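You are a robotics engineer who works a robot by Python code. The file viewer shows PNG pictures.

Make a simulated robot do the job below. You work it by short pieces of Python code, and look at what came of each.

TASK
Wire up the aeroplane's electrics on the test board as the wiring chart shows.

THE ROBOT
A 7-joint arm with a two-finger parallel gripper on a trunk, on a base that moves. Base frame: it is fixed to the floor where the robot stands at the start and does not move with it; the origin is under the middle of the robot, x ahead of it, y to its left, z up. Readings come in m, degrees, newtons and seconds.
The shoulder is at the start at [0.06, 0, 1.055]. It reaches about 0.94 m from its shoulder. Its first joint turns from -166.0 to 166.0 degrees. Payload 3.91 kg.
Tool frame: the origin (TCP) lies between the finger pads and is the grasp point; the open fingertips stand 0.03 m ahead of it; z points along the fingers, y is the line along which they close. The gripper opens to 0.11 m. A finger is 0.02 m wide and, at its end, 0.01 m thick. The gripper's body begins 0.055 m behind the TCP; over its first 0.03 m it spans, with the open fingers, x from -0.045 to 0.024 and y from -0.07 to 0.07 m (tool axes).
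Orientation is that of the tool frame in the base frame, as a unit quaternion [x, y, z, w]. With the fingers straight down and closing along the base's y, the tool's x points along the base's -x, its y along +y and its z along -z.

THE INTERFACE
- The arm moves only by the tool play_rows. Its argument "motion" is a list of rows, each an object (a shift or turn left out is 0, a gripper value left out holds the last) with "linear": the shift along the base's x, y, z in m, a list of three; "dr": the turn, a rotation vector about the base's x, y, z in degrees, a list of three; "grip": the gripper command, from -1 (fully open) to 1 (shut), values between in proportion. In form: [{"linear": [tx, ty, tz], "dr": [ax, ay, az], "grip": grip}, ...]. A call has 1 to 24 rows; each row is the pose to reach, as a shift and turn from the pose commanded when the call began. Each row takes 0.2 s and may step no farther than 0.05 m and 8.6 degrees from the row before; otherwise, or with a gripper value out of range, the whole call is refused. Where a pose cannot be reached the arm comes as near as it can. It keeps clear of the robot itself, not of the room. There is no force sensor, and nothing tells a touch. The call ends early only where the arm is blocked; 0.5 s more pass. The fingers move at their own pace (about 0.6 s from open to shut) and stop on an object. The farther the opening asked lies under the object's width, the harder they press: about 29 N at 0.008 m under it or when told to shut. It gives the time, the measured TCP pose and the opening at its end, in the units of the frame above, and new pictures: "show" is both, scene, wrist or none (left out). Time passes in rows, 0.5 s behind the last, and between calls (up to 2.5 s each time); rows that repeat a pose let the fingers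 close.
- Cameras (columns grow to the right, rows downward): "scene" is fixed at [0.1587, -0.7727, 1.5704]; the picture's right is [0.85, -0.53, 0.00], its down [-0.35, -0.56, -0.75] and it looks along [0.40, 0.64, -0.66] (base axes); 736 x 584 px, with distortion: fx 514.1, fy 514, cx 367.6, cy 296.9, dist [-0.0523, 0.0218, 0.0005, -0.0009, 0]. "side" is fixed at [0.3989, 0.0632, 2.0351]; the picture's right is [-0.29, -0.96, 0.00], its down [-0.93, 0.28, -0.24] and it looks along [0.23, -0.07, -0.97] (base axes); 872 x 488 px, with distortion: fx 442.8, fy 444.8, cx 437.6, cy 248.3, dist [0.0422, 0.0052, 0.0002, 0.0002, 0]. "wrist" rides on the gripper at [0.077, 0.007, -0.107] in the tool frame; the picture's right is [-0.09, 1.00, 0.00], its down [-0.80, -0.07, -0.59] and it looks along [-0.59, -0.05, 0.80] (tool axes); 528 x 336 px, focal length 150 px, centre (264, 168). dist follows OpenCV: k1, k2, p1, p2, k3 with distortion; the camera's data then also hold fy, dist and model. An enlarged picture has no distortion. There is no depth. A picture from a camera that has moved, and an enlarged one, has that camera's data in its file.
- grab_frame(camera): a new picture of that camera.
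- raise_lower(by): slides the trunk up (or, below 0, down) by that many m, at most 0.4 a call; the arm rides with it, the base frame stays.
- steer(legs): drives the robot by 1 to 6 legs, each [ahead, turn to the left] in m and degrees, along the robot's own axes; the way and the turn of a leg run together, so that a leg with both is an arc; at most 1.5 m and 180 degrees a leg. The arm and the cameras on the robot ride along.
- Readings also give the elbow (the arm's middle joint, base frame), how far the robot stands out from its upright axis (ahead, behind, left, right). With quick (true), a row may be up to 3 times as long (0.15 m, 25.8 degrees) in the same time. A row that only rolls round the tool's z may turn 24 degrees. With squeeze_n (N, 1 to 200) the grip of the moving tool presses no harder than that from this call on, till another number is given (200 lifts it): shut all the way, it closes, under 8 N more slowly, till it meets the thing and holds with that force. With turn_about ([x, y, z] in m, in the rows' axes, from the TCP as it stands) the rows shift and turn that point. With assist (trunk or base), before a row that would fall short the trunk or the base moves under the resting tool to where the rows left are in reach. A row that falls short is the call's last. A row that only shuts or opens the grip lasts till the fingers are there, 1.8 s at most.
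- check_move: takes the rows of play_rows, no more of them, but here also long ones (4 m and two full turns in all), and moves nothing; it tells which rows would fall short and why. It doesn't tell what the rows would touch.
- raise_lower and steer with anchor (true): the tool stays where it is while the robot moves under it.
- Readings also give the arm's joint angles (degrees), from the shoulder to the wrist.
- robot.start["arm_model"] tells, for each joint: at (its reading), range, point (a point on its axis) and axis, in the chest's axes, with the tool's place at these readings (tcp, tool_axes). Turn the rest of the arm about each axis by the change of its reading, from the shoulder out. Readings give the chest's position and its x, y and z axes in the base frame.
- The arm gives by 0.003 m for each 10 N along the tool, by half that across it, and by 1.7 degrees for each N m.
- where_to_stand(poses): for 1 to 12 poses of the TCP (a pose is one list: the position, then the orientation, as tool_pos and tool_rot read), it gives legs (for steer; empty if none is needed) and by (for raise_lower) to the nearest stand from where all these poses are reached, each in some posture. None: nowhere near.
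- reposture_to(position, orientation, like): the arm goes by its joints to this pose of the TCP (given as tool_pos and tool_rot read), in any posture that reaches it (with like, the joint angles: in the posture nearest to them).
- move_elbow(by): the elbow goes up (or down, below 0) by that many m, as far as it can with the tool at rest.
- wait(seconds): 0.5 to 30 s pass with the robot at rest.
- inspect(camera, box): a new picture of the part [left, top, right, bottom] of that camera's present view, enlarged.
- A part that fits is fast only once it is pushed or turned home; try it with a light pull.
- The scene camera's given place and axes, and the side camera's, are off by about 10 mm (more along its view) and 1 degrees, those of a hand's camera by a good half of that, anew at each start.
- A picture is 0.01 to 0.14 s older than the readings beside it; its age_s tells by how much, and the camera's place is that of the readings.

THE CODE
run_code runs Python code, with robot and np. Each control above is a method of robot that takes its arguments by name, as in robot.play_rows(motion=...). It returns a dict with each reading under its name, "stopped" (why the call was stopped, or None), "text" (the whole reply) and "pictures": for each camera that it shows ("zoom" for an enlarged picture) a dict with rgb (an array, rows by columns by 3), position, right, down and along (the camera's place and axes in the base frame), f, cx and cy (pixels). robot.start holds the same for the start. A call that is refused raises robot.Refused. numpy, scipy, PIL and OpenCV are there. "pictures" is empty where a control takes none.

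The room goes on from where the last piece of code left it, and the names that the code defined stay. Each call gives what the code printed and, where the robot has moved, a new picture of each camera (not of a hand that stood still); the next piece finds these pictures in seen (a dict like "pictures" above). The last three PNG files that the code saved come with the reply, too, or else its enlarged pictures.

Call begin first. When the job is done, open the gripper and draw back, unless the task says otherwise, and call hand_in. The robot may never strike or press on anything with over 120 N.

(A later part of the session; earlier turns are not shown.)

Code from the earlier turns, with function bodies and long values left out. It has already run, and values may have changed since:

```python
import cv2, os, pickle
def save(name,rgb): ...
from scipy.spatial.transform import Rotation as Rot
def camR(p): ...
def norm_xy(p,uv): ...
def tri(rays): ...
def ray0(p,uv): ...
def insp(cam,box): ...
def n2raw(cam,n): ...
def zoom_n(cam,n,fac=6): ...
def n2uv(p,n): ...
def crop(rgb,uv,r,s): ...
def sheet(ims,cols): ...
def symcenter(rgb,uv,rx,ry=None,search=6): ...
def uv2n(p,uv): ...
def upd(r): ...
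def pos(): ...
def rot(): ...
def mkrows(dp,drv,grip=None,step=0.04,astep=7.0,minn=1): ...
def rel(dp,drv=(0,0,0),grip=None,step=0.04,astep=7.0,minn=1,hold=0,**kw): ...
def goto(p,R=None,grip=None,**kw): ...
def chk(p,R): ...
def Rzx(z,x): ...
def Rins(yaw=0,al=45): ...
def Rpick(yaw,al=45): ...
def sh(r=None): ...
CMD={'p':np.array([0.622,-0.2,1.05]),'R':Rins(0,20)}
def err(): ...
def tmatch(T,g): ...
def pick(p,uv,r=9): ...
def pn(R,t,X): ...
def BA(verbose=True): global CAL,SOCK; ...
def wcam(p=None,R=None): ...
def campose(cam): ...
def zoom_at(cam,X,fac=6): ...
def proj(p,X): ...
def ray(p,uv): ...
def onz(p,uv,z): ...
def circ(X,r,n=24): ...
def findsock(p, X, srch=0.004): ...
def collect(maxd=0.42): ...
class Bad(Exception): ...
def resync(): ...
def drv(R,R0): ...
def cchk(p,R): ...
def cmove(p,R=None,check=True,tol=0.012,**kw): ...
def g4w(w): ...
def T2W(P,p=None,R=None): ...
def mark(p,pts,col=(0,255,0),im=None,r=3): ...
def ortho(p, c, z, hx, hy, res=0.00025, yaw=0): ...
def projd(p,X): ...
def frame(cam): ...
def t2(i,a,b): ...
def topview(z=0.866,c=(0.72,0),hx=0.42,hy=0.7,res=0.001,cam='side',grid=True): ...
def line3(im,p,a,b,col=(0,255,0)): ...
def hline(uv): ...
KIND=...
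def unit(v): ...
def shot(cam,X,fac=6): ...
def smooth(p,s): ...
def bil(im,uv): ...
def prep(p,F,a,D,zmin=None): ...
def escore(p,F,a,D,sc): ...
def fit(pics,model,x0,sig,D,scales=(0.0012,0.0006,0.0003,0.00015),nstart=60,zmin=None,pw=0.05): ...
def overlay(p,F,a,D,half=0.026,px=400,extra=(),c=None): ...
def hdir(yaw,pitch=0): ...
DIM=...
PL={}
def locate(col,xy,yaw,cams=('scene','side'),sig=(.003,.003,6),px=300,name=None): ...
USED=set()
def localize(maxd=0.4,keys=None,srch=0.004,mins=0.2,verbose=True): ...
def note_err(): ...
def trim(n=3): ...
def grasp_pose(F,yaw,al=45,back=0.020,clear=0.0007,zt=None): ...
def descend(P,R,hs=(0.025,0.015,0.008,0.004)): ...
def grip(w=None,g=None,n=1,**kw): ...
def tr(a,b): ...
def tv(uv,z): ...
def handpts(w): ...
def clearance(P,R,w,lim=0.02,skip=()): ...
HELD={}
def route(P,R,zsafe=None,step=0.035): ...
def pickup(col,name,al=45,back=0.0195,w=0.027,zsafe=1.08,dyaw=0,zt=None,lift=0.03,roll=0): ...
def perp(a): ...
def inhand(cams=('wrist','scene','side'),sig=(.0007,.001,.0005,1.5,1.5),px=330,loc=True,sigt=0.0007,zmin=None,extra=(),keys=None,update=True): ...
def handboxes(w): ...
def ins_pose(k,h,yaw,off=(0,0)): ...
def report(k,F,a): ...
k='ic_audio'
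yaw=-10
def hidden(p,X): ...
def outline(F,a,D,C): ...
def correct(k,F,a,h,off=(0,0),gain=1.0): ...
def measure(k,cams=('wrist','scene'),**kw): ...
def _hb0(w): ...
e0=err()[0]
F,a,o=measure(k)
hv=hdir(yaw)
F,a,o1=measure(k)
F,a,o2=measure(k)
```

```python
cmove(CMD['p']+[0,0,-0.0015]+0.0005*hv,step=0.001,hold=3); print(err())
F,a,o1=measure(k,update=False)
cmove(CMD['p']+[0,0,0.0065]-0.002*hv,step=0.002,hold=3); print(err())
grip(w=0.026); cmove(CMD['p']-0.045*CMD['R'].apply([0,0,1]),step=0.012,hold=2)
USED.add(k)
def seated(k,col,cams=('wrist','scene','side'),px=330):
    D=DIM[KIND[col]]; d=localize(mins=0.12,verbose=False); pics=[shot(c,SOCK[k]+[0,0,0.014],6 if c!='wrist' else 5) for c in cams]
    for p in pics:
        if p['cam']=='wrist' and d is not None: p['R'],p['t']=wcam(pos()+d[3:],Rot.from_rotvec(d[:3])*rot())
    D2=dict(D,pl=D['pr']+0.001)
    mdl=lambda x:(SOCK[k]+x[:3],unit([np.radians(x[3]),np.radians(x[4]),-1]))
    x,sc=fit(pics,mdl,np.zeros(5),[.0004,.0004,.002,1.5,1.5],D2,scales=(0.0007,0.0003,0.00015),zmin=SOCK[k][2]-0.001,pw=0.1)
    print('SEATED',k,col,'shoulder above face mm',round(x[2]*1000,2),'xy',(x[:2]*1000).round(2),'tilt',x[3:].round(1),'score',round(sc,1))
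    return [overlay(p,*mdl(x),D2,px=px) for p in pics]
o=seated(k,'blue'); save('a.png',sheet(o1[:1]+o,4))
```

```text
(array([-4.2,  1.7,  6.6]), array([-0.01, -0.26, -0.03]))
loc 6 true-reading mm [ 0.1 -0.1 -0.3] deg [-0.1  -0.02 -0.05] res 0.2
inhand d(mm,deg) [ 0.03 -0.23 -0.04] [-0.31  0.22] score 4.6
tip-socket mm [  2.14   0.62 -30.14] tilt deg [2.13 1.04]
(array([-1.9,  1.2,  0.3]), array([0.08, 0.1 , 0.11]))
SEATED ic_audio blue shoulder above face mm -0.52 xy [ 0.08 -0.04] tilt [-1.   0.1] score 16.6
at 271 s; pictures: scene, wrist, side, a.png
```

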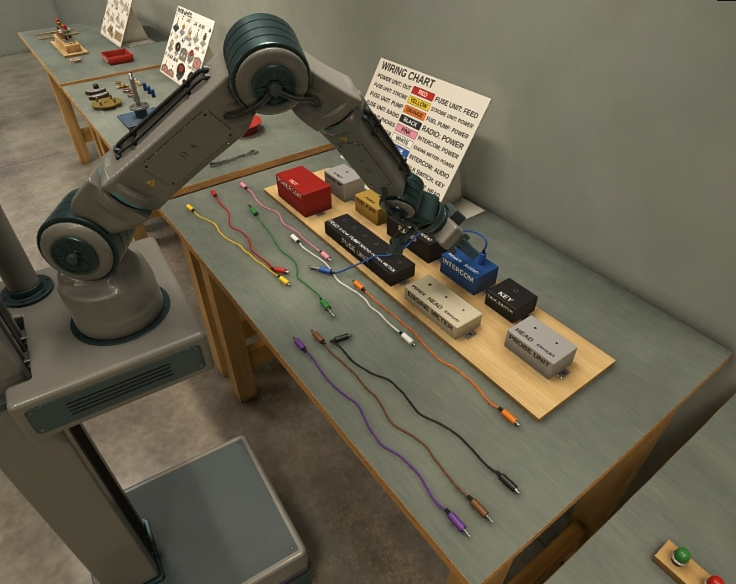

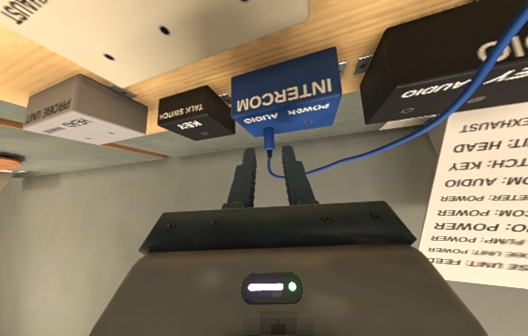

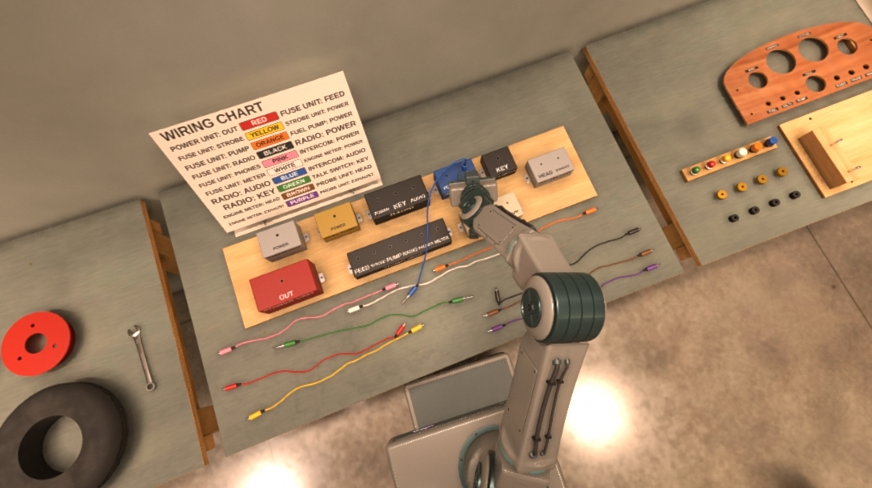

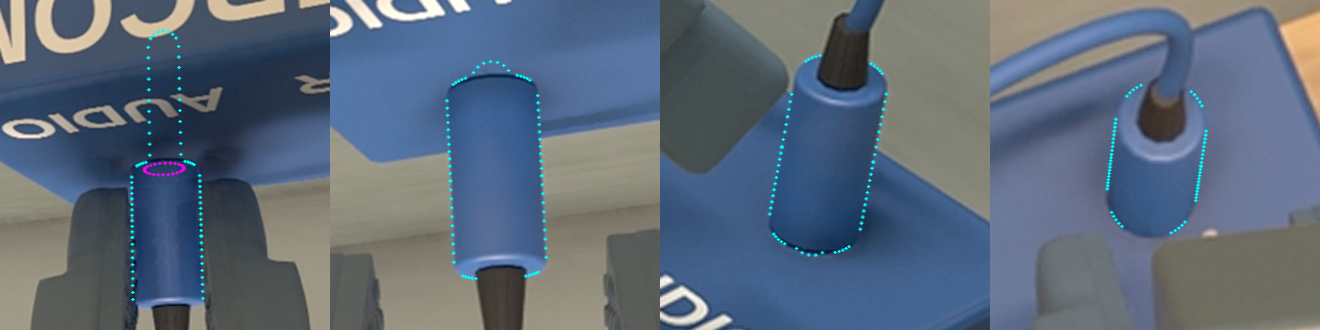

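```python
def park():
    if CMD['p'][2]<1.1: cmove([CMD['p'][0],CMD['p'][1],1.12],step=0.03)
    cmove([0.36,-0.27,1.2],Rins(-10,5))
def ortho_zoom(c,z=0.867,half=0.08,cam='side',res=0.0004,fac=4):
    p=shot(cam,[c[0],c[1],z],fac); im,P=ortho(p,c,z,half,half,res); n=im.shape[0]//2
    for x in np.arange(np.ceil((c[0]-half)/0.02),np.floor((c[0]+half)/0.02)+1)*0.02:
        v=int(round(n+(c[0]-x)/res)); cv2.putText(im,f'{x:.2f}',(2,v+4),0,0.35,(255,255,0),1)
        for y in np.arange(np.ceil((c[1]-half)/0.02),np.floor((c[1]+half)/0.02)+1)*0.02:
            u=int(round(n+(c[1]-y)/res)); cv2.circle(im,(u,v),1,(255,255,0),-1); cv2.putText(im,f'{y:.2f}',(u-16,10),0,0.35,(255,255,0),1)
    return im
cmove(CMD['p']-0.04*CMD['R'].apply([0,0,1]),step=0.02); park()
save('a.png',sheet([ortho_zoom((0.56,0.08)),shot('scene',[0.56,0.08,0.867],6)['rgb'][92:493,118:618]],2))
```

```text
at 276 s; pictures: scene, wrist, side, a.png
```

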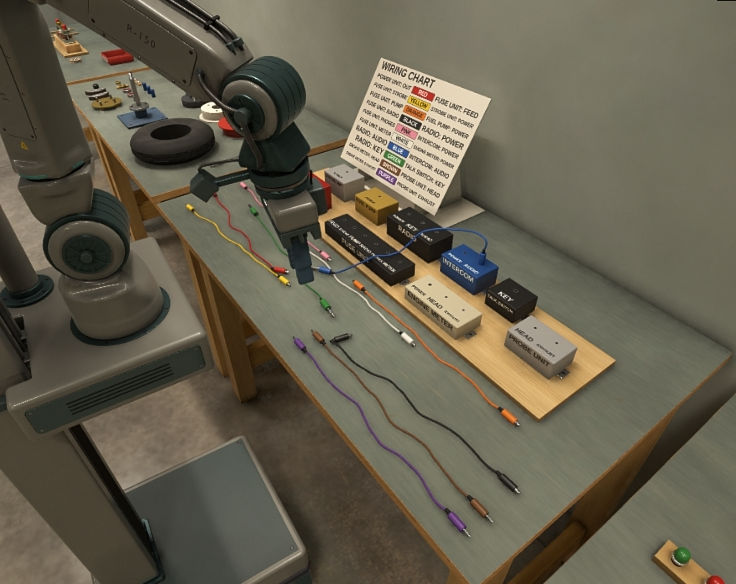

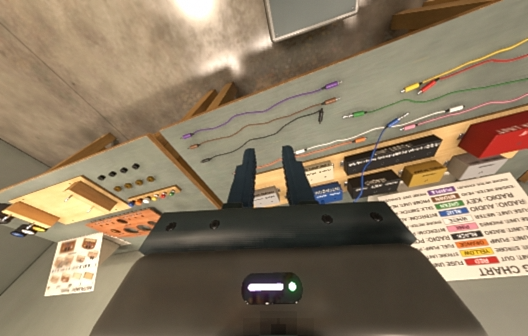

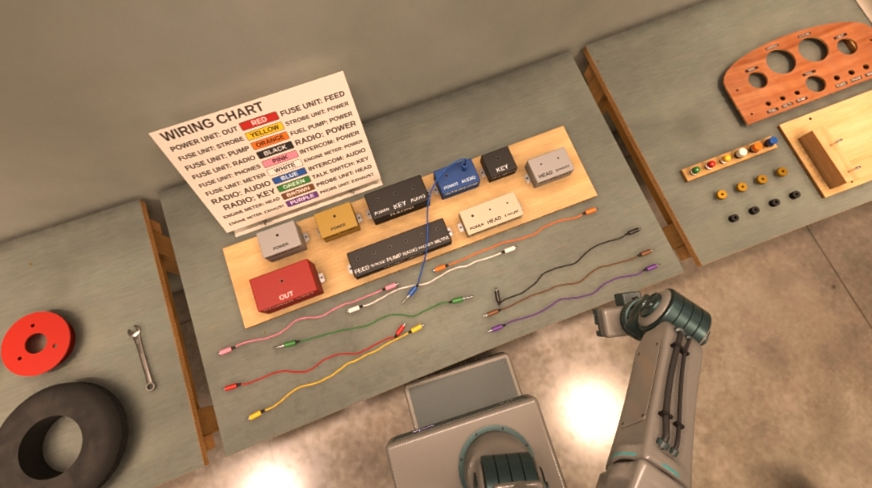

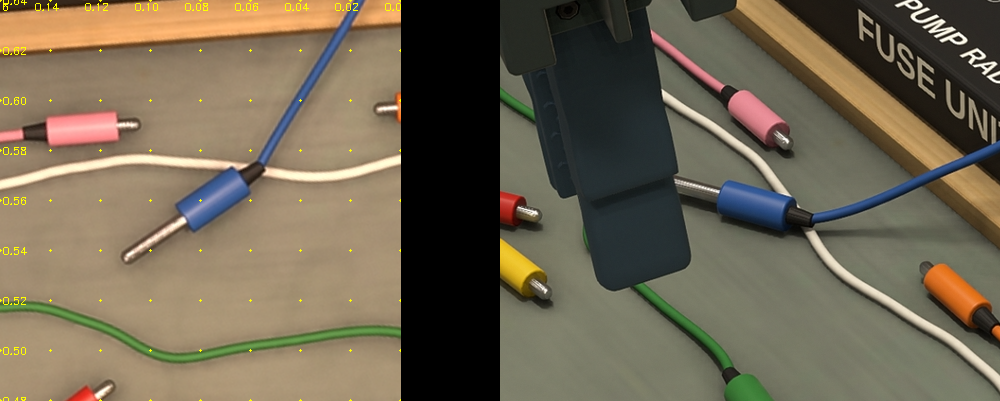

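```python
def park():
    if CMD['p'][2]<1.1: cmove([CMD['p'][0],CMD['p'][1],1.12],step=0.03)
    cmove([0.34,-0.36,1.26],Rins(-20,5))
o=locate('blue',(0.5525,0.086),123,cams=['side'],name='blueL')[2]
F,yaw=PL['blueL']; P,R=grasp_pose(F,yaw,back=0.005); print(clearance(P,R,0.02))
grip(w=0.020); route(P+[0,0,0.06],R,1.12); cmove(P+[0,0,0.035],R,hold=3,minn=2); note_err(); trim(1); sh()
Fw,yw,o2=locate('blue',F,yaw,cams=['wrist'],name='tmp',sig=(.002,.002,3)); print((Fw-F)*1000)
save('a.png',sheet(o+o2,2))
```

```text
blue [0.5523 0.0864 0.8677] 124.4 9.0
{'finger/table': 0.7, 'body/fuse': 4.5}
281.7 [0.5616, 0.0729, 0.9244] [0.428, 0.819, 0.18, -0.338] 0.0205 [-5.3, 53.2, -14.7, 100.6, 46.6, 71.6, 14.8] [0.0687, 0.0042, 1.1574] [0.071, 0.0016, 0.1]
blue [0.5515 0.0861 0.8677] 124.2 7.0
[-0.8652 -0.2775  0.    ]
at 282 s; pictures: scene, wrist, side, a.png
```

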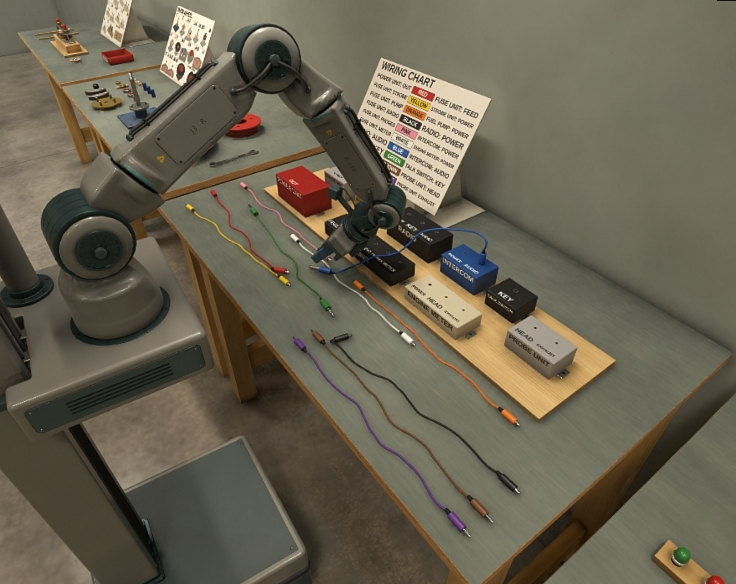

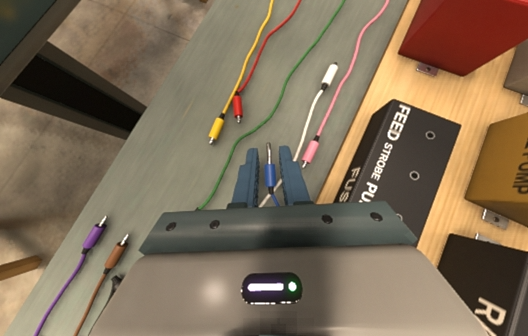

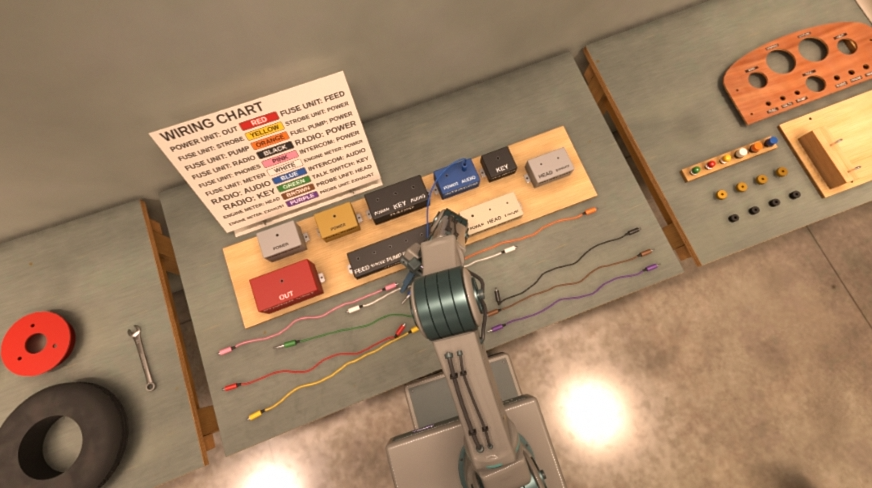

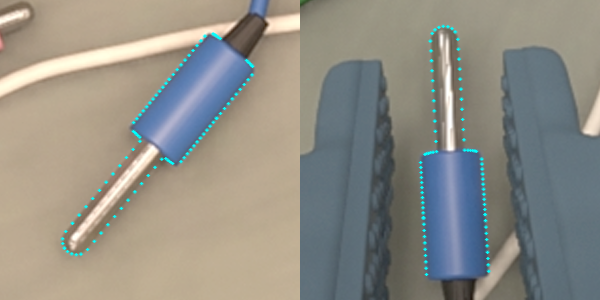

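```python
def close_on(col,F2,yaw2,lift=0.03):
    wd=grip(g=1,n=3,squeeze_n=200); print('width',wd,err())
    Ft=CMD['R'].inv().apply(F2-CMD['p']); Ft[1]=-0.0007
    HELD.update(col=col,F=Ft,a=CMD['R'].inv().apply(hdir(yaw2)),D=DIM[KIND[col]])
    if not 0.008<wd<0.0145: raise Bad('width')
    cmove(CMD['p']+[0,0,lift],step=0.015,hold=3)
print(descend(P,R,hs=(0.02,0.011,0.004)))
close_on('blue',F,yaw)
F,a,o=inhand(cams=('wrist','scene')); save('a.png',sheet(o,2))
```

```text
(array([-0.5, -0.9, -0.1]), array([-0.24,  0.08, -0.2 ]))
width 0.0123 (array([-0.4, -0.8,  0. ]), array([-0.13,  0.07, -0.29]))
loc 2 true-reading mm [ 0.4  0.4 -1.1] deg [-0.1   0.01  0.09] res 0.2
inhand d(mm,deg) [-0.47  1.81 -0.43] [-0.77  1.58] score 6.6
at 288 s; pictures: scene, wrist, side, a.png
```

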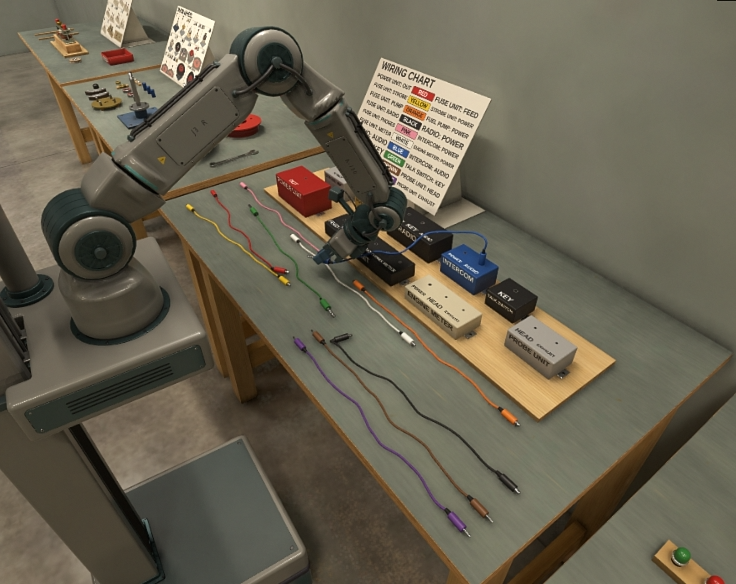

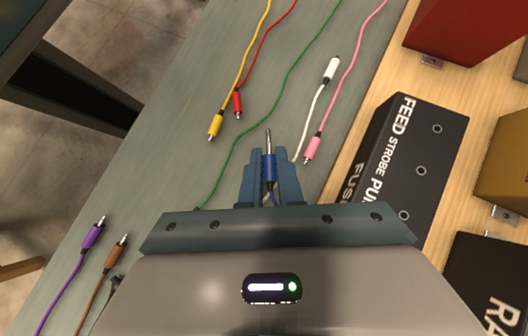

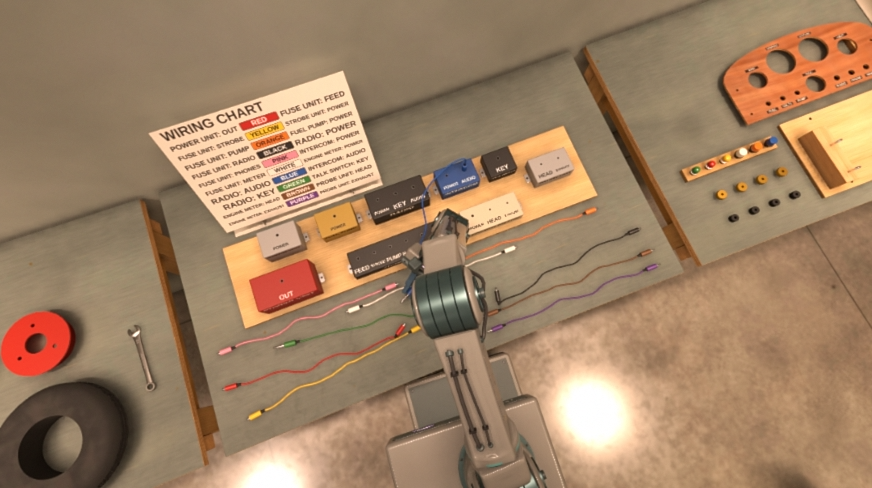

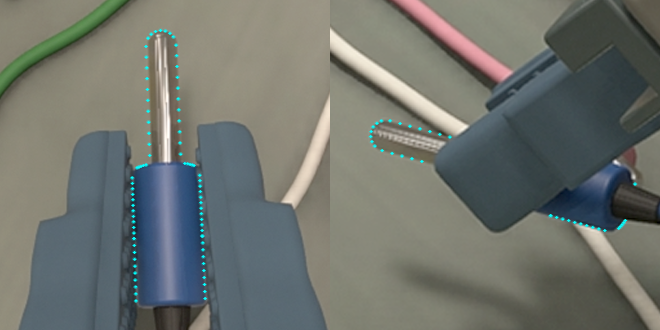

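```python
cmove([0.62,0.04,1.05],Rpick(130,60),step=0.025)
cmove([0.76,-0.02,1.22],Rins(-20,25),step=0.025)
cmove([0.93,-0.04,1.16],Rins(-5,45),step=0.025)
cmove([0.97,-0.05,1.04],Rins(-5,50),step=0.02,hold=3); sh()
print(clearance(CMD['p'],CMD['R'],0.014,lim=0.04))
save('a.png',shot('scene',[0.85,-0.08,0.95],3)['rgb'])
```

```text
296.8 [0.9714, -0.0517, 1.0408] [0.039, 0.906, -0.017, 0.421] 0.0123 [-0.7, 63.4, -10.0, 53.8, 20.4, 13.9, -12.2] [0.0705, 0.0035, 1.1579] [0.071, 0.0016, 0.1]
{}
at 297 s; pictures: scene, wrist, side, a.png
```

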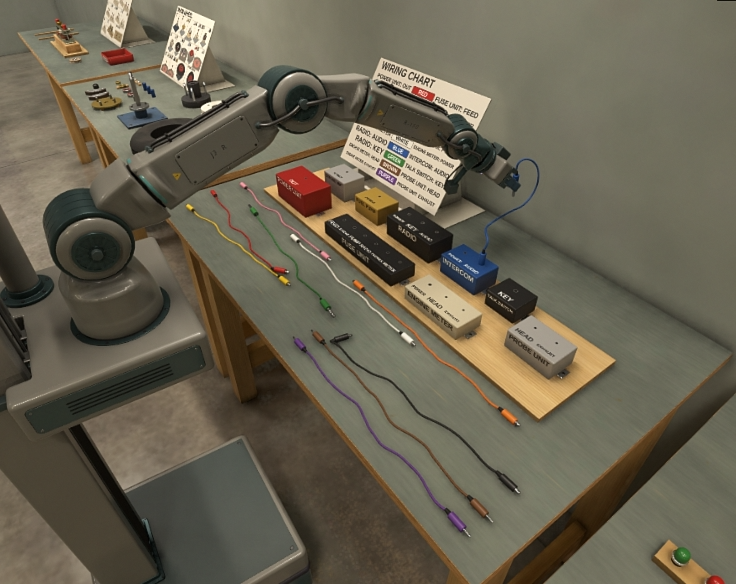

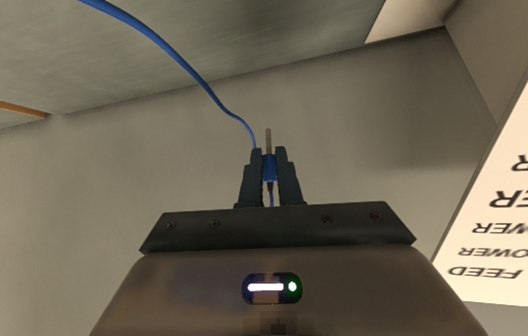

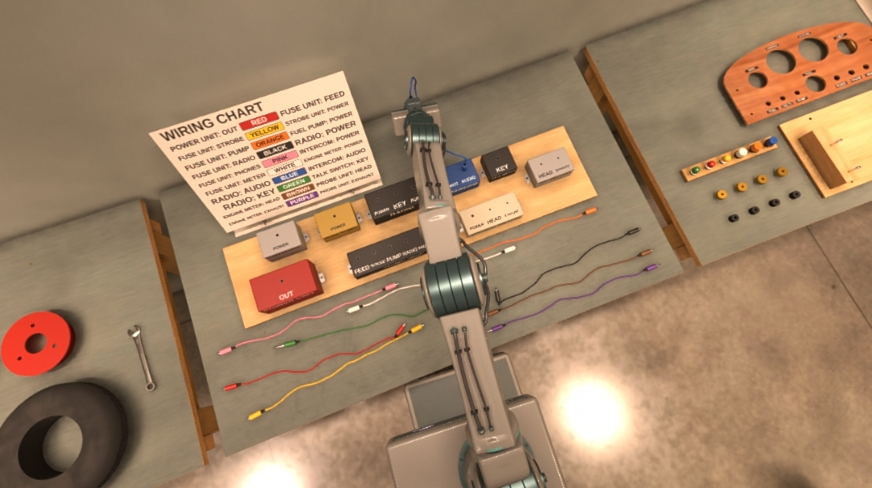

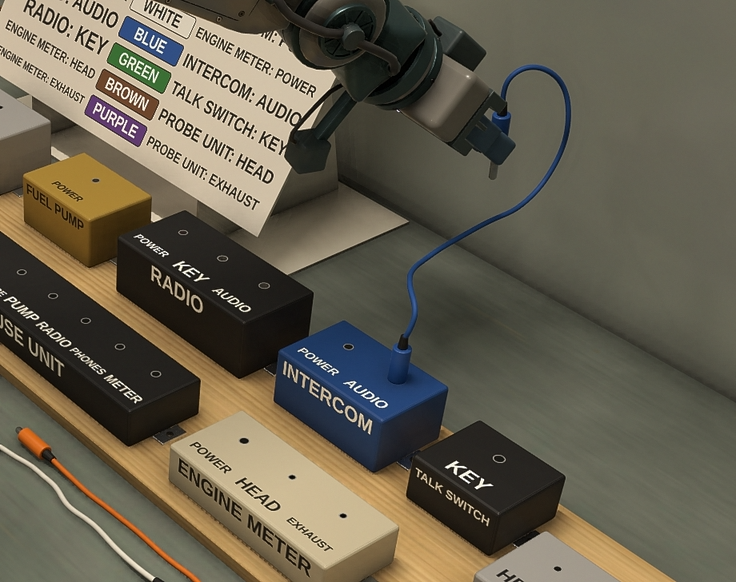

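```python
def align(k,yaw,cams=('wrist','scene'),maxit=4,tol=0.00045,via=0.035):
    P,R=ins_pose(k,0.010,yaw); print('clear',clearance(*ins_pose(k,-HELD['D']['pl'],yaw),0.025))
    cmove(P+[0,0,via],R,step=0.02,hold=2); cmove(P+[0,0,0.012],R,step=0.012,hold=3); cmove(P+[0,0,0.006],R,hold=3); note_err(); trim(1); cmove(P,R,hold=3)
    HELD['yaw']=yaw
    return realign(k,cams,maxit,tol)
def realign(k,cams=('wrist','scene'),maxit=4,tol=0.00045):
    prior=(HELD['F'].copy(),HELD['a'].copy())
    for i in range(maxit):
        HELD['F'],HELD['a']=prior
        F,a,o=measure(k,cams); T=F+a*HELD['D']['pl']-SOCK[k]
        if np.linalg.norm(T[:2])<tol and T[2]<0.004 and np.linalg.norm(a[:2])<0.015: break
        if np.linalg.norm(T[:2])>0.008: print('far off'); break
        if i<maxit-1: correct(k,F,a,0.002)
    HELD['last']=(F,a); return o
k='radio_audio'
o=align(k,-10,via=0.02); save('a.png',sheet(o,2)); sh()
```

```text
clear {'finger/radio': -7.9}
loc 5 true-reading mm [-1.1  1.  -1.3] deg [-0.08  0.01 -0.06] res 0.4
inhand d(mm,deg) [-0.39  0.02 -0.06] [0.11 0.29] score 11.9
tip-socket mm [-0.86 -0.78 12.3 ] tilt deg [-0.15  0.2 ]
loc 4 true-reading mm [-0.5 -0.7 -0.4] deg [-0.07  0.   -0.07] res 0.4
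inhand d(mm,deg) [-0.39  0.05 -0.14] [0.09 0.4 ] score 12.1
tip-socket mm [0.94 0.07 0.8 ] tilt deg [-0.11  0.3 ]
loc 3 true-reading mm [-0.3  0.2 -0.1] deg [-0.13 -0.   -0.08] res 0.4
inhand d(mm,deg) [-0.37  0.05 -0.14] [0.18 0.36] score 12.1
tip-socket mm [-0.88  0.37  2.44] tilt deg [0.26 0.03]
loc 4 true-reading mm [-0.2  0.9 -1.5] deg [-0.16  0.   -0.14] res 0.2
inhand d(mm,deg) [-0.49  0.08 -0.09] [0.15 0.28] score 12.1
tip-socket mm [ 0.38 -0.18  1.77] tilt deg [ 0.26 -0.08]
305.7 [0.7939, 0.0002, 0.9819] [0.075, 0.922, -0.047, 0.377] 0.0123 [-12.7, 46.4, -13.3, 100.7, 23.0, -9.8, -7.5] [0.0703, 0.0036, 1.1579] [0.071, 0.0016, 0.1]
at 306 s; pictures: scene, wrist, side, a.png
```

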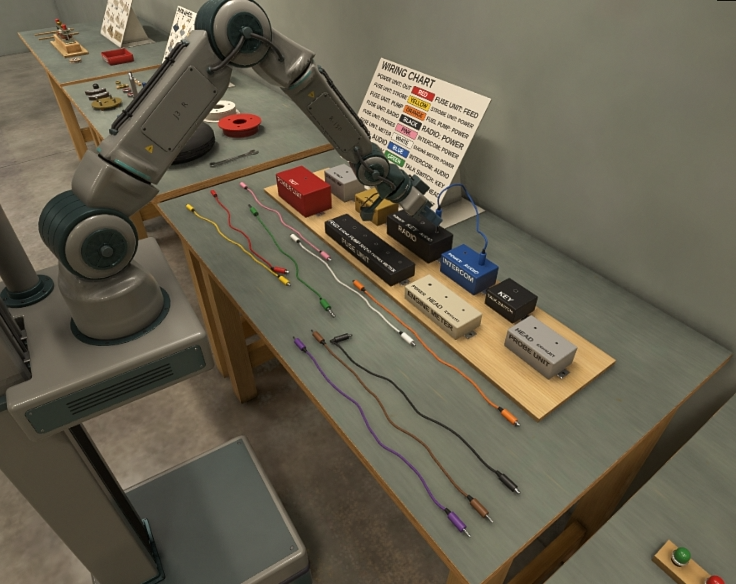

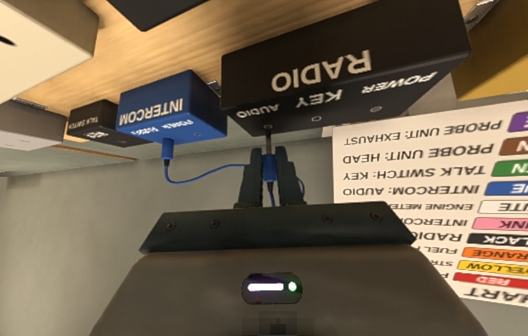

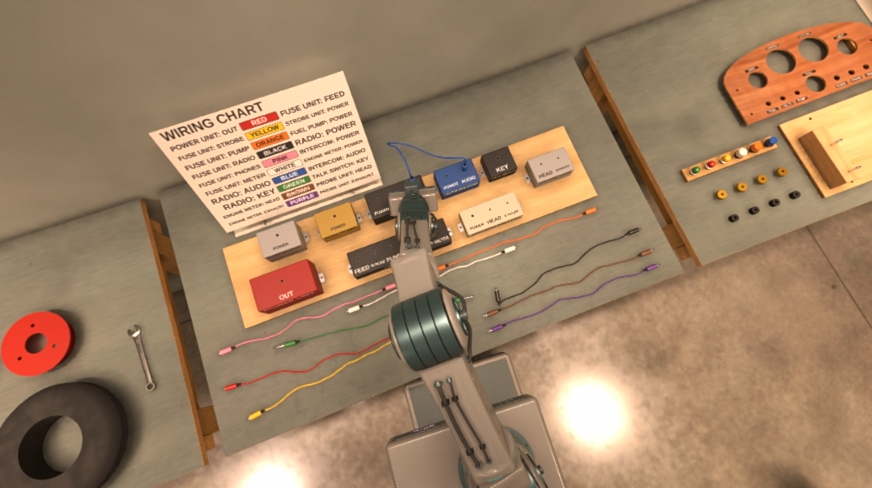

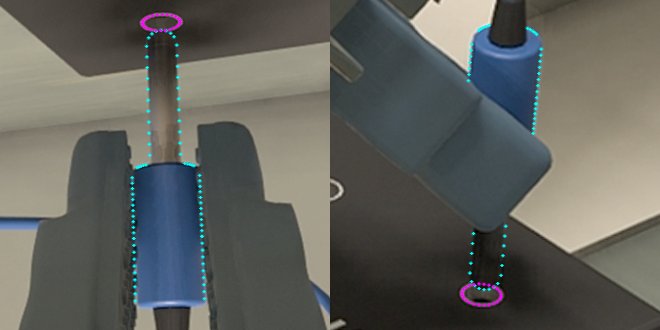

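```python
def depth(k,cams=('wrist','scene')):
    F,a,o=inhand(cams=cams,sig=(.0004,.002,.0003,0.8,0.5),extra=[circ(SOCK[k],0.004)],zmin=SOCK[k][2]+0.0003,update=False)
    g=(F-SOCK[k])[2]; print('  shoulder above face mm',round(g*1000,2),'lateral',((F-SOCK[k])[:2]*1000).round(1),'err',err()[0]); return g,o
def down(d,lat=0.0,step=0.0015): cmove(CMD['p']+[0,0,-d]+lat*hdir(HELD['yaw']),step=step,hold=3,tol=0.014)
F,a=HELD['last']; g=(F-SOCK[k])[2]
down(0.008); g,o=depth(k)
if g<0.0255:
    down(g-0.009); g,o=depth(k)
    cmove(CMD['p']+[0,0,0.002],hold=2); grip(w=0.021); 
    cmove(CMD['p']+[0,0,0.013],step=0.004,hold=3); print(grip(g=1,n=3))
    HELD['F']=HELD['F']+0.013*HELD['a']
    g,o2=depth(k); save('a.png',sheet(o+o2,4))
```

```text
loc 4 true-reading mm [ 0.6  0.3 -0.1] deg [-0.04 -0.   -0.05] res 0.4
inhand d(mm,deg) [ 0.14 -0.01 -0.  ] [-0.15  0.09] score 10.8
  shoulder above face mm 24.32 lateral [-0.2 -0.3] err [-2.1 -1.2  1.8]
loc 3 true-reading mm [ 0.5  0.5 -0.1] deg [-0.05 -0.01  0.05] res 0.4
inhand d(mm,deg) [ 0.08 -0.01  0.05] [0.06 0.09] score 10.2
  shoulder above face mm 11.27 lateral [-0.1  0.1] err [-1.9 -1.1  4.1]
0.0123
loc 4 true-reading mm [ 0.5 -0.1  0.6] deg [-0.05 -0.   -0.04] res 0.4
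inhand d(mm,deg) [0.56 0.29 0.14] [0.48 0.08] score 8.1
  shoulder above face mm 11.04 lateral [0.4 0. ] err [-0.7 -0.9  1.6]
at 314 s; pictures: scene, wrist, side, a.png
```

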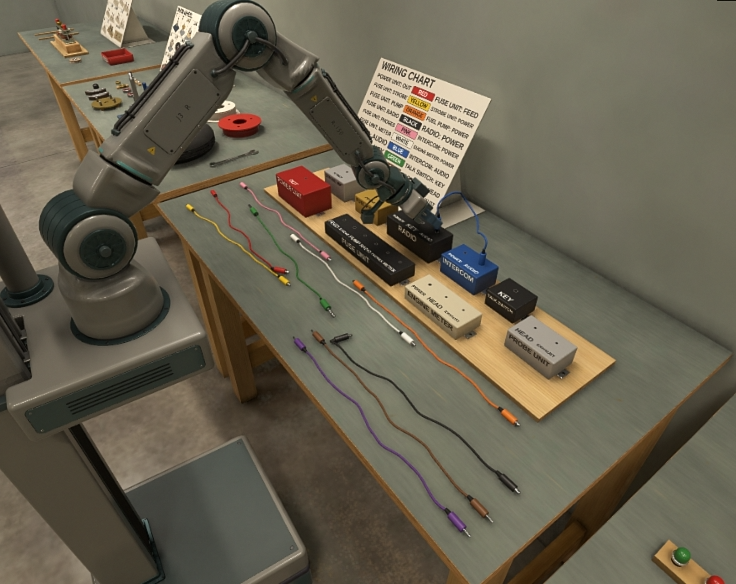

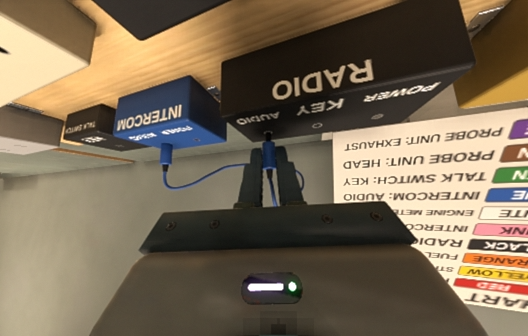

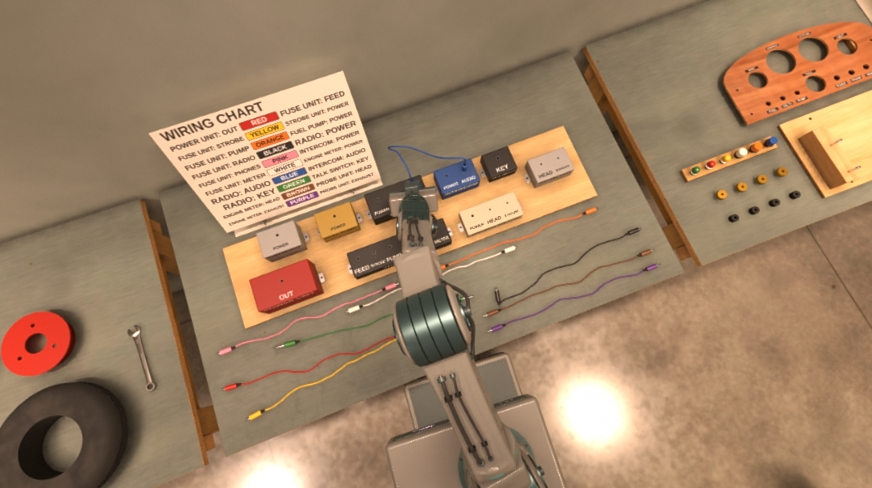

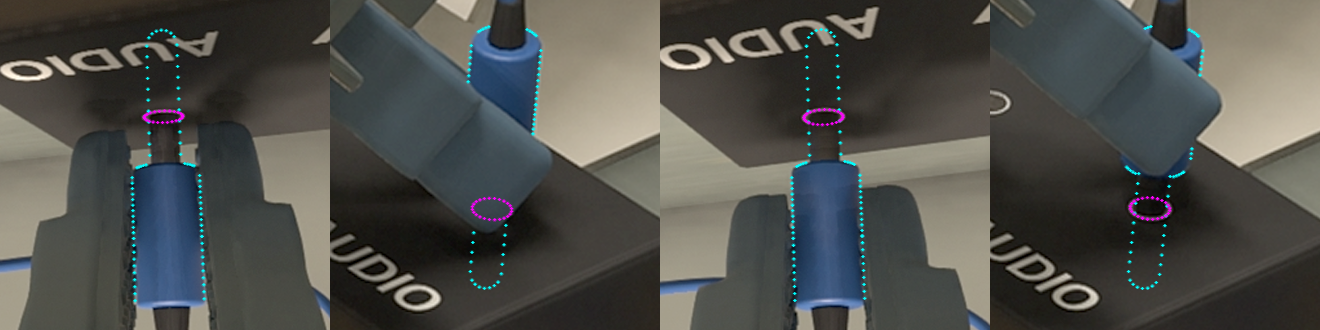

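```python
def home(k,g,ov=0.0055,ovmax=0.0095,cams=('wrist','scene')):
    lat=0.25*ov; down(g+ov,lat); g,o=depth(k,cams)
    while g>0.0001 and ov<ovmax-1e-4:
        down(0.002,0.0005,step=0.001); ov+=0.002; lat+=0.0005; g,o=depth(k,cams)
    if g<=0.0004 and ov<ovmax-1e-4: down(0.0012,0.0003,step=0.001); ov+=0.0012; lat+=0.0003
    HELD['ov']=(ov-max(g,0),lat); return g,o
def unload():
    ov,lat=HELD['ov']; cmove(CMD['p']+[0,0,ov-0.001]-lat*0.8*hdir(HELD['yaw']),step=0.002,hold=2); HELD['ov']=(0.001,0)
def letgo(k,back=0.045,w=0.025):
    unload(); grip(w=w); cmove(CMD['p']-back*CMD['R'].apply([0,0,1]),step=0.012,hold=2); USED.add(k)
    return seated(k,HELD['col'],cams=('wrist','scene'))
g,o=home(k,g)
if g<0.0005: o+=letgo(k)
save('a.png',sheet(o,4))
```

```text
loc 3 true-reading mm [ 0.8 -0.8  0. ] deg [-0.03 -0.   -0.08] res 0.4
inhand d(mm,deg) [0.47 0.23 0.17] [-0.06 -0.01] score 4.7
  shoulder above face mm -0.57 lateral [0.9 0.2] err [-2.4  0.3  6.9]
SEATED radio_audio blue shoulder above face mm -0.53 xy [0.12 0.04] tilt [-0.4 -0.2] score 15.5
at 322 s; pictures: scene, wrist, side, a.png
```

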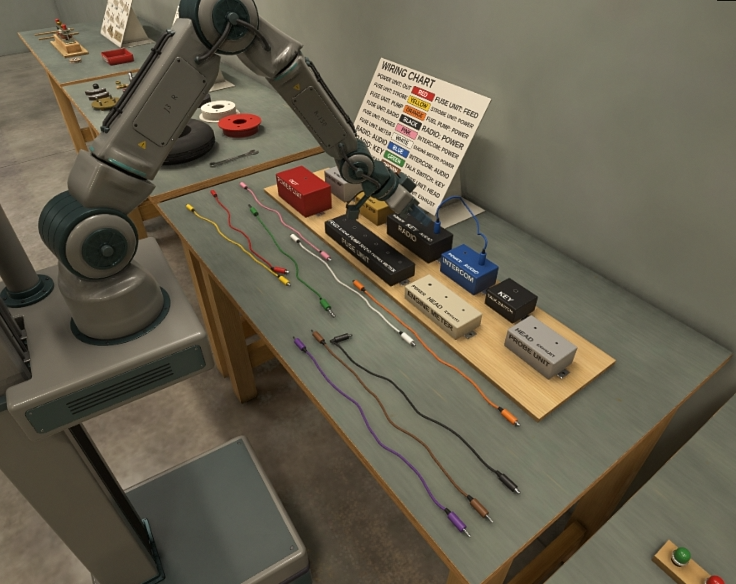

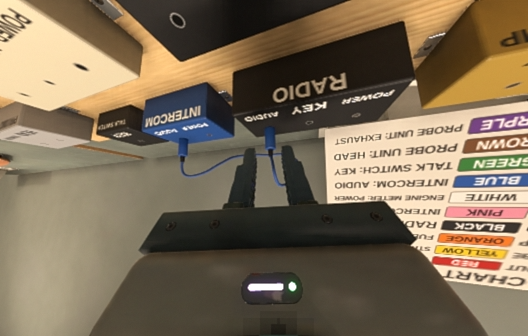

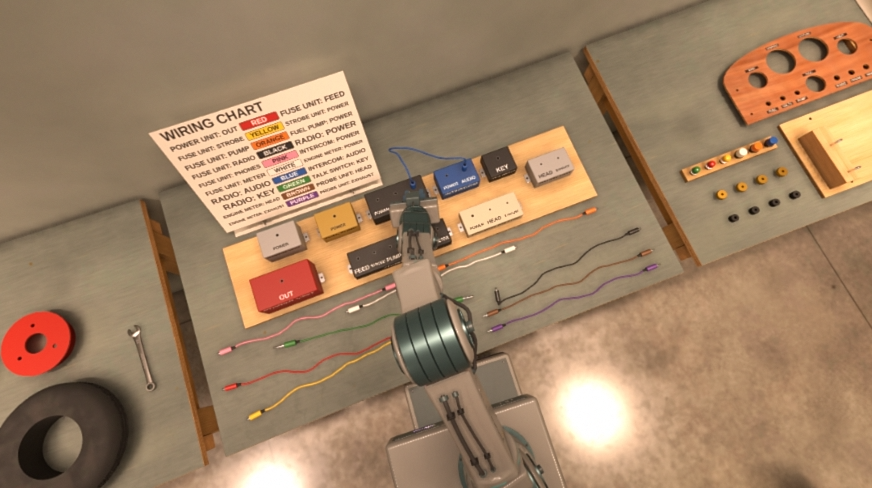

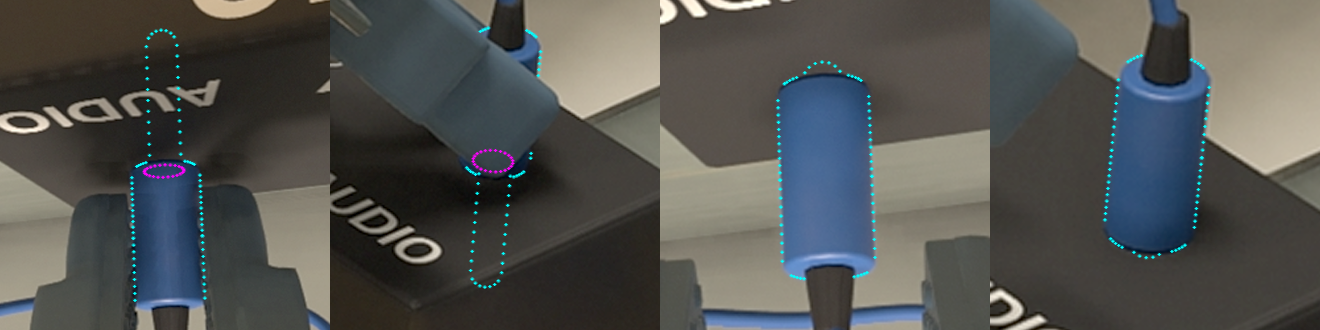

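```python
def home(k,g,ov=0.0055,ovmax=0.0095,cams=('wrist','scene')):
    lat=0.25*ov; down(g+0.0005+ov,lat); g,o=depth(k,cams)
    while g>-0.0002 and ov<ovmax-1e-4:
        down(0.002,0.0005,step=0.001); ov+=0.002; lat+=0.0005; g,o=depth(k,cams)
    if ov<ovmax-1e-4: down(0.001,0.0003,step=0.001); ov+=0.001; lat+=0.0003
    HELD['ov']=(ov-max(g+0.0005,0),lat); return g,o
def pickup(col,name,al=45,back=0.0195,w=0.025,zsafe=1.1,dyaw=0,zt=None,lift=0.03):
    F,yaw=PL[name]; G=F-back*hdir(yaw); yaw2=yaw+dyaw; F2=G+back*hdir(yaw2)
    P,R=grasp_pose(F2,yaw2,al,back,zt=zt)
    c=clearance(P,R,w); print('clear',c)
    if min(c.values())<0: raise Bad('clearance')
    grip(w=w); route(P+[0,0,0.06],R,zsafe); cmove(P+[0,0,0.045],R,hold=2); cmove(P+[0,0,0.035],R,hold=3,minn=2); note_err(); trim(1)
    Fw,yw,o=locate(col,F,yaw,cams=['wrist'],name='tmp',sig=(.002,.002,3),px=330); dv=Fw-F; print('wrist-fixed',(dv*1000).round(1))
    if np.linalg.norm(dv)>0.004: save('a.png',o[0]); raise Bad('plug not where expected')
    print(descend(P,R,hs=(0.02,0.011,0.004)))
    if w>0.022: grip(w=0.018)
    close_on(col,F2,yaw2,lift)
    return o+inhand(cams=('wrist','scene'),sig=(.0006,.0012,.0005,1,1),update=True)[2]
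def retreat(d=0.05): cmove(CMD['p']-d*CMD['R'].apply([0,0,1]),step=0.02)
retreat(); park()
o=locate('green',(0.523,0.425),88,name='greenL',px=330)[2]
o+=pickup('green','greenL'); save('a.png',sheet(o,5)); sh()
```

```text
green [0.5222 0.4242 0.8677] 87.6 13.6
clear {'finger/table': 0.7}
green [0.5217 0.4246 0.8677] 87.6 5.9
wrist-fixed [-0.5  0.4  0. ]
(array([-0.1,  0.4, -0.5]), array([-0.03, -0.01, -0.27]))
width 0.0121 (array([-0.1, -1. ,  0.5]), array([-0.03, -0.01, -0.27]))
loc 1 true-reading mm [-0.2 -0.  -0.2] deg [ 0.  0. -0.] res 0.0
inhand d(mm,deg) [-0.11  1.51  0.29] [-0.1  -0.57] score 5.8
343.5 [0.5208, 0.3888, 0.9204] [0.669, 0.638, 0.277, -0.264] 0.0121 [-41.5, 48.6, -11.6, 113.8, 107.4, 44.4, 28.6] [0.0699, 0.0042, 1.1585] [0.071, 0.0016, 0.1]
at 344 s; pictures: scene, wrist, side, a.png
```

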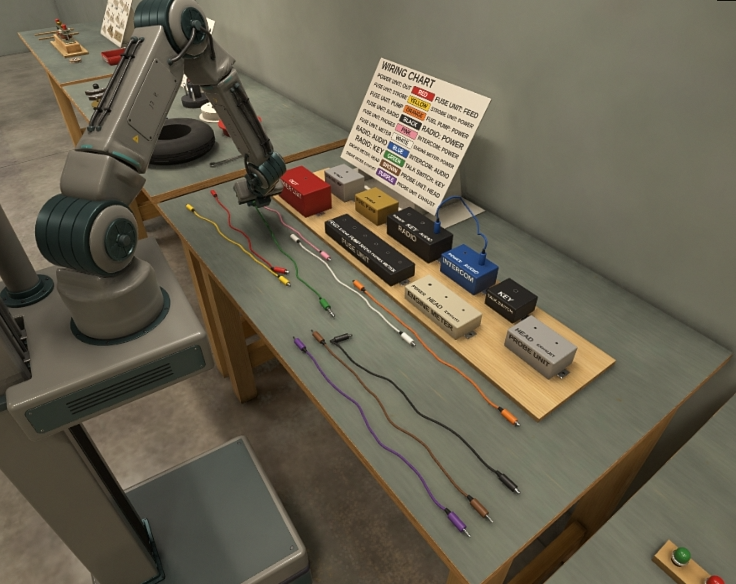

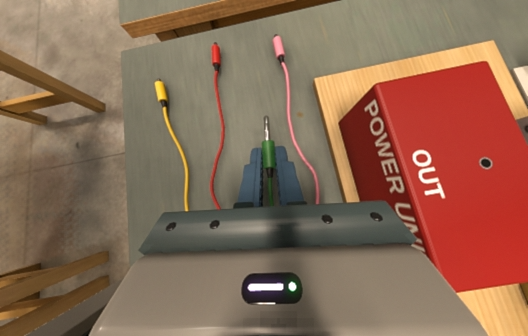

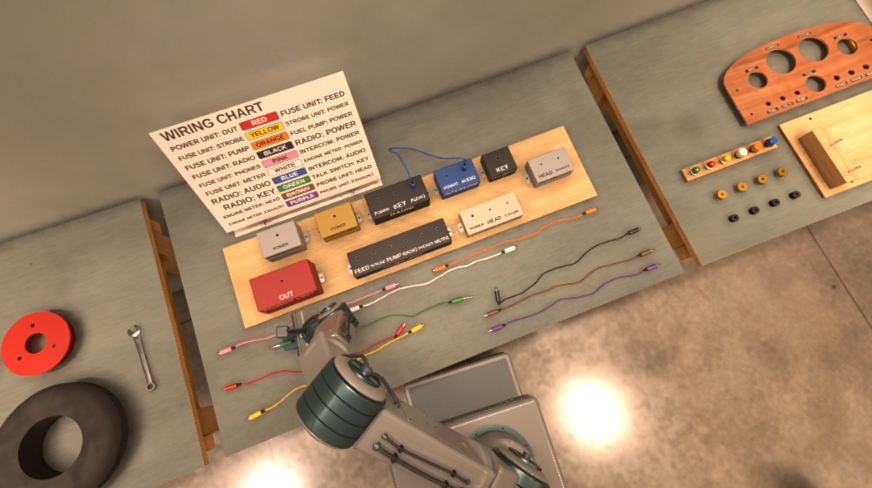

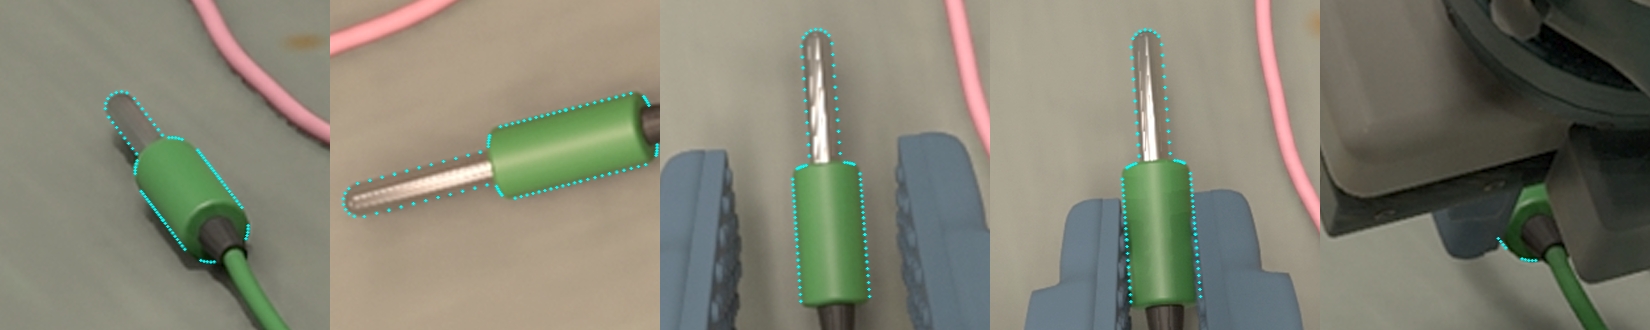

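```python
k='radio_key'
cmove([0.55,0.32,1.04],Rpick(100,60),step=0.025)
cmove([0.66,0.19,1.10],Rins(-50,20),step=0.025)
cmove([0.75,0.08,1.06],Rins(-10,42),step=0.025)
o=align(k,-10,via=0.02); save('a.png',sheet(o,2)); sh()
```

```text
clear {'finger/radio': 6.6, 'finger/plug radio_audio': 19.6}
loc 5 true-reading mm [ 1.4 -0.1  0.2] deg [-0.07 -0.02 -0.07] res 0.3
inhand d(mm,deg) [ 0.04  0.49 -0.58] [1.12 1.  ] score 10.3
tip-socket mm [-0.59 -0.25  9.99] tilt deg [-0.49  1.29]
loc 4 true-reading mm [-0.5  0.6 -0.3] deg [ 0.05  0.01 -0.  ] res 0.3
inhand d(mm,deg) [-0.    0.5  -0.46] [1.27 0.91] score 9.6
tip-socket mm [-0.23  0.43  2.04] tilt deg [-0.08 -0.05]
loc 4 true-reading mm [ 0.8 -0.9  0.4] deg [-0.01 -0.03 -0.13] res 0.4
inhand d(mm,deg) [-0.13  0.55  0.11] [1.3  0.05] score 9.2
tip-socket mm [ 0.88 -0.08  1.9 ] tilt deg [-0.21 -0.89]
loc 4 true-reading mm [ 0.6  0.1 -0.9] deg [-0.12 -0.03 -0.18] res 0.4
inhand d(mm,deg) [ 0.06  0.41 -0.43] [1.08 0.82] score 9.0
tip-socket mm [-0.56 -0.5   1.3 ] tilt deg [-0.04  0.71]
356.9 [0.7892, 0.049, 0.995] [0.079, 0.918, -0.028, 0.388] 0.0121 [-25.0, 46.6, -23.7, 101.8, 1.6, -9.2, 23.4] [0.0703, 0.0043, 1.1576] [0.071, 0.0016, 0.1]
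at 357 s; pictures: scene, wrist, side, a.png
```

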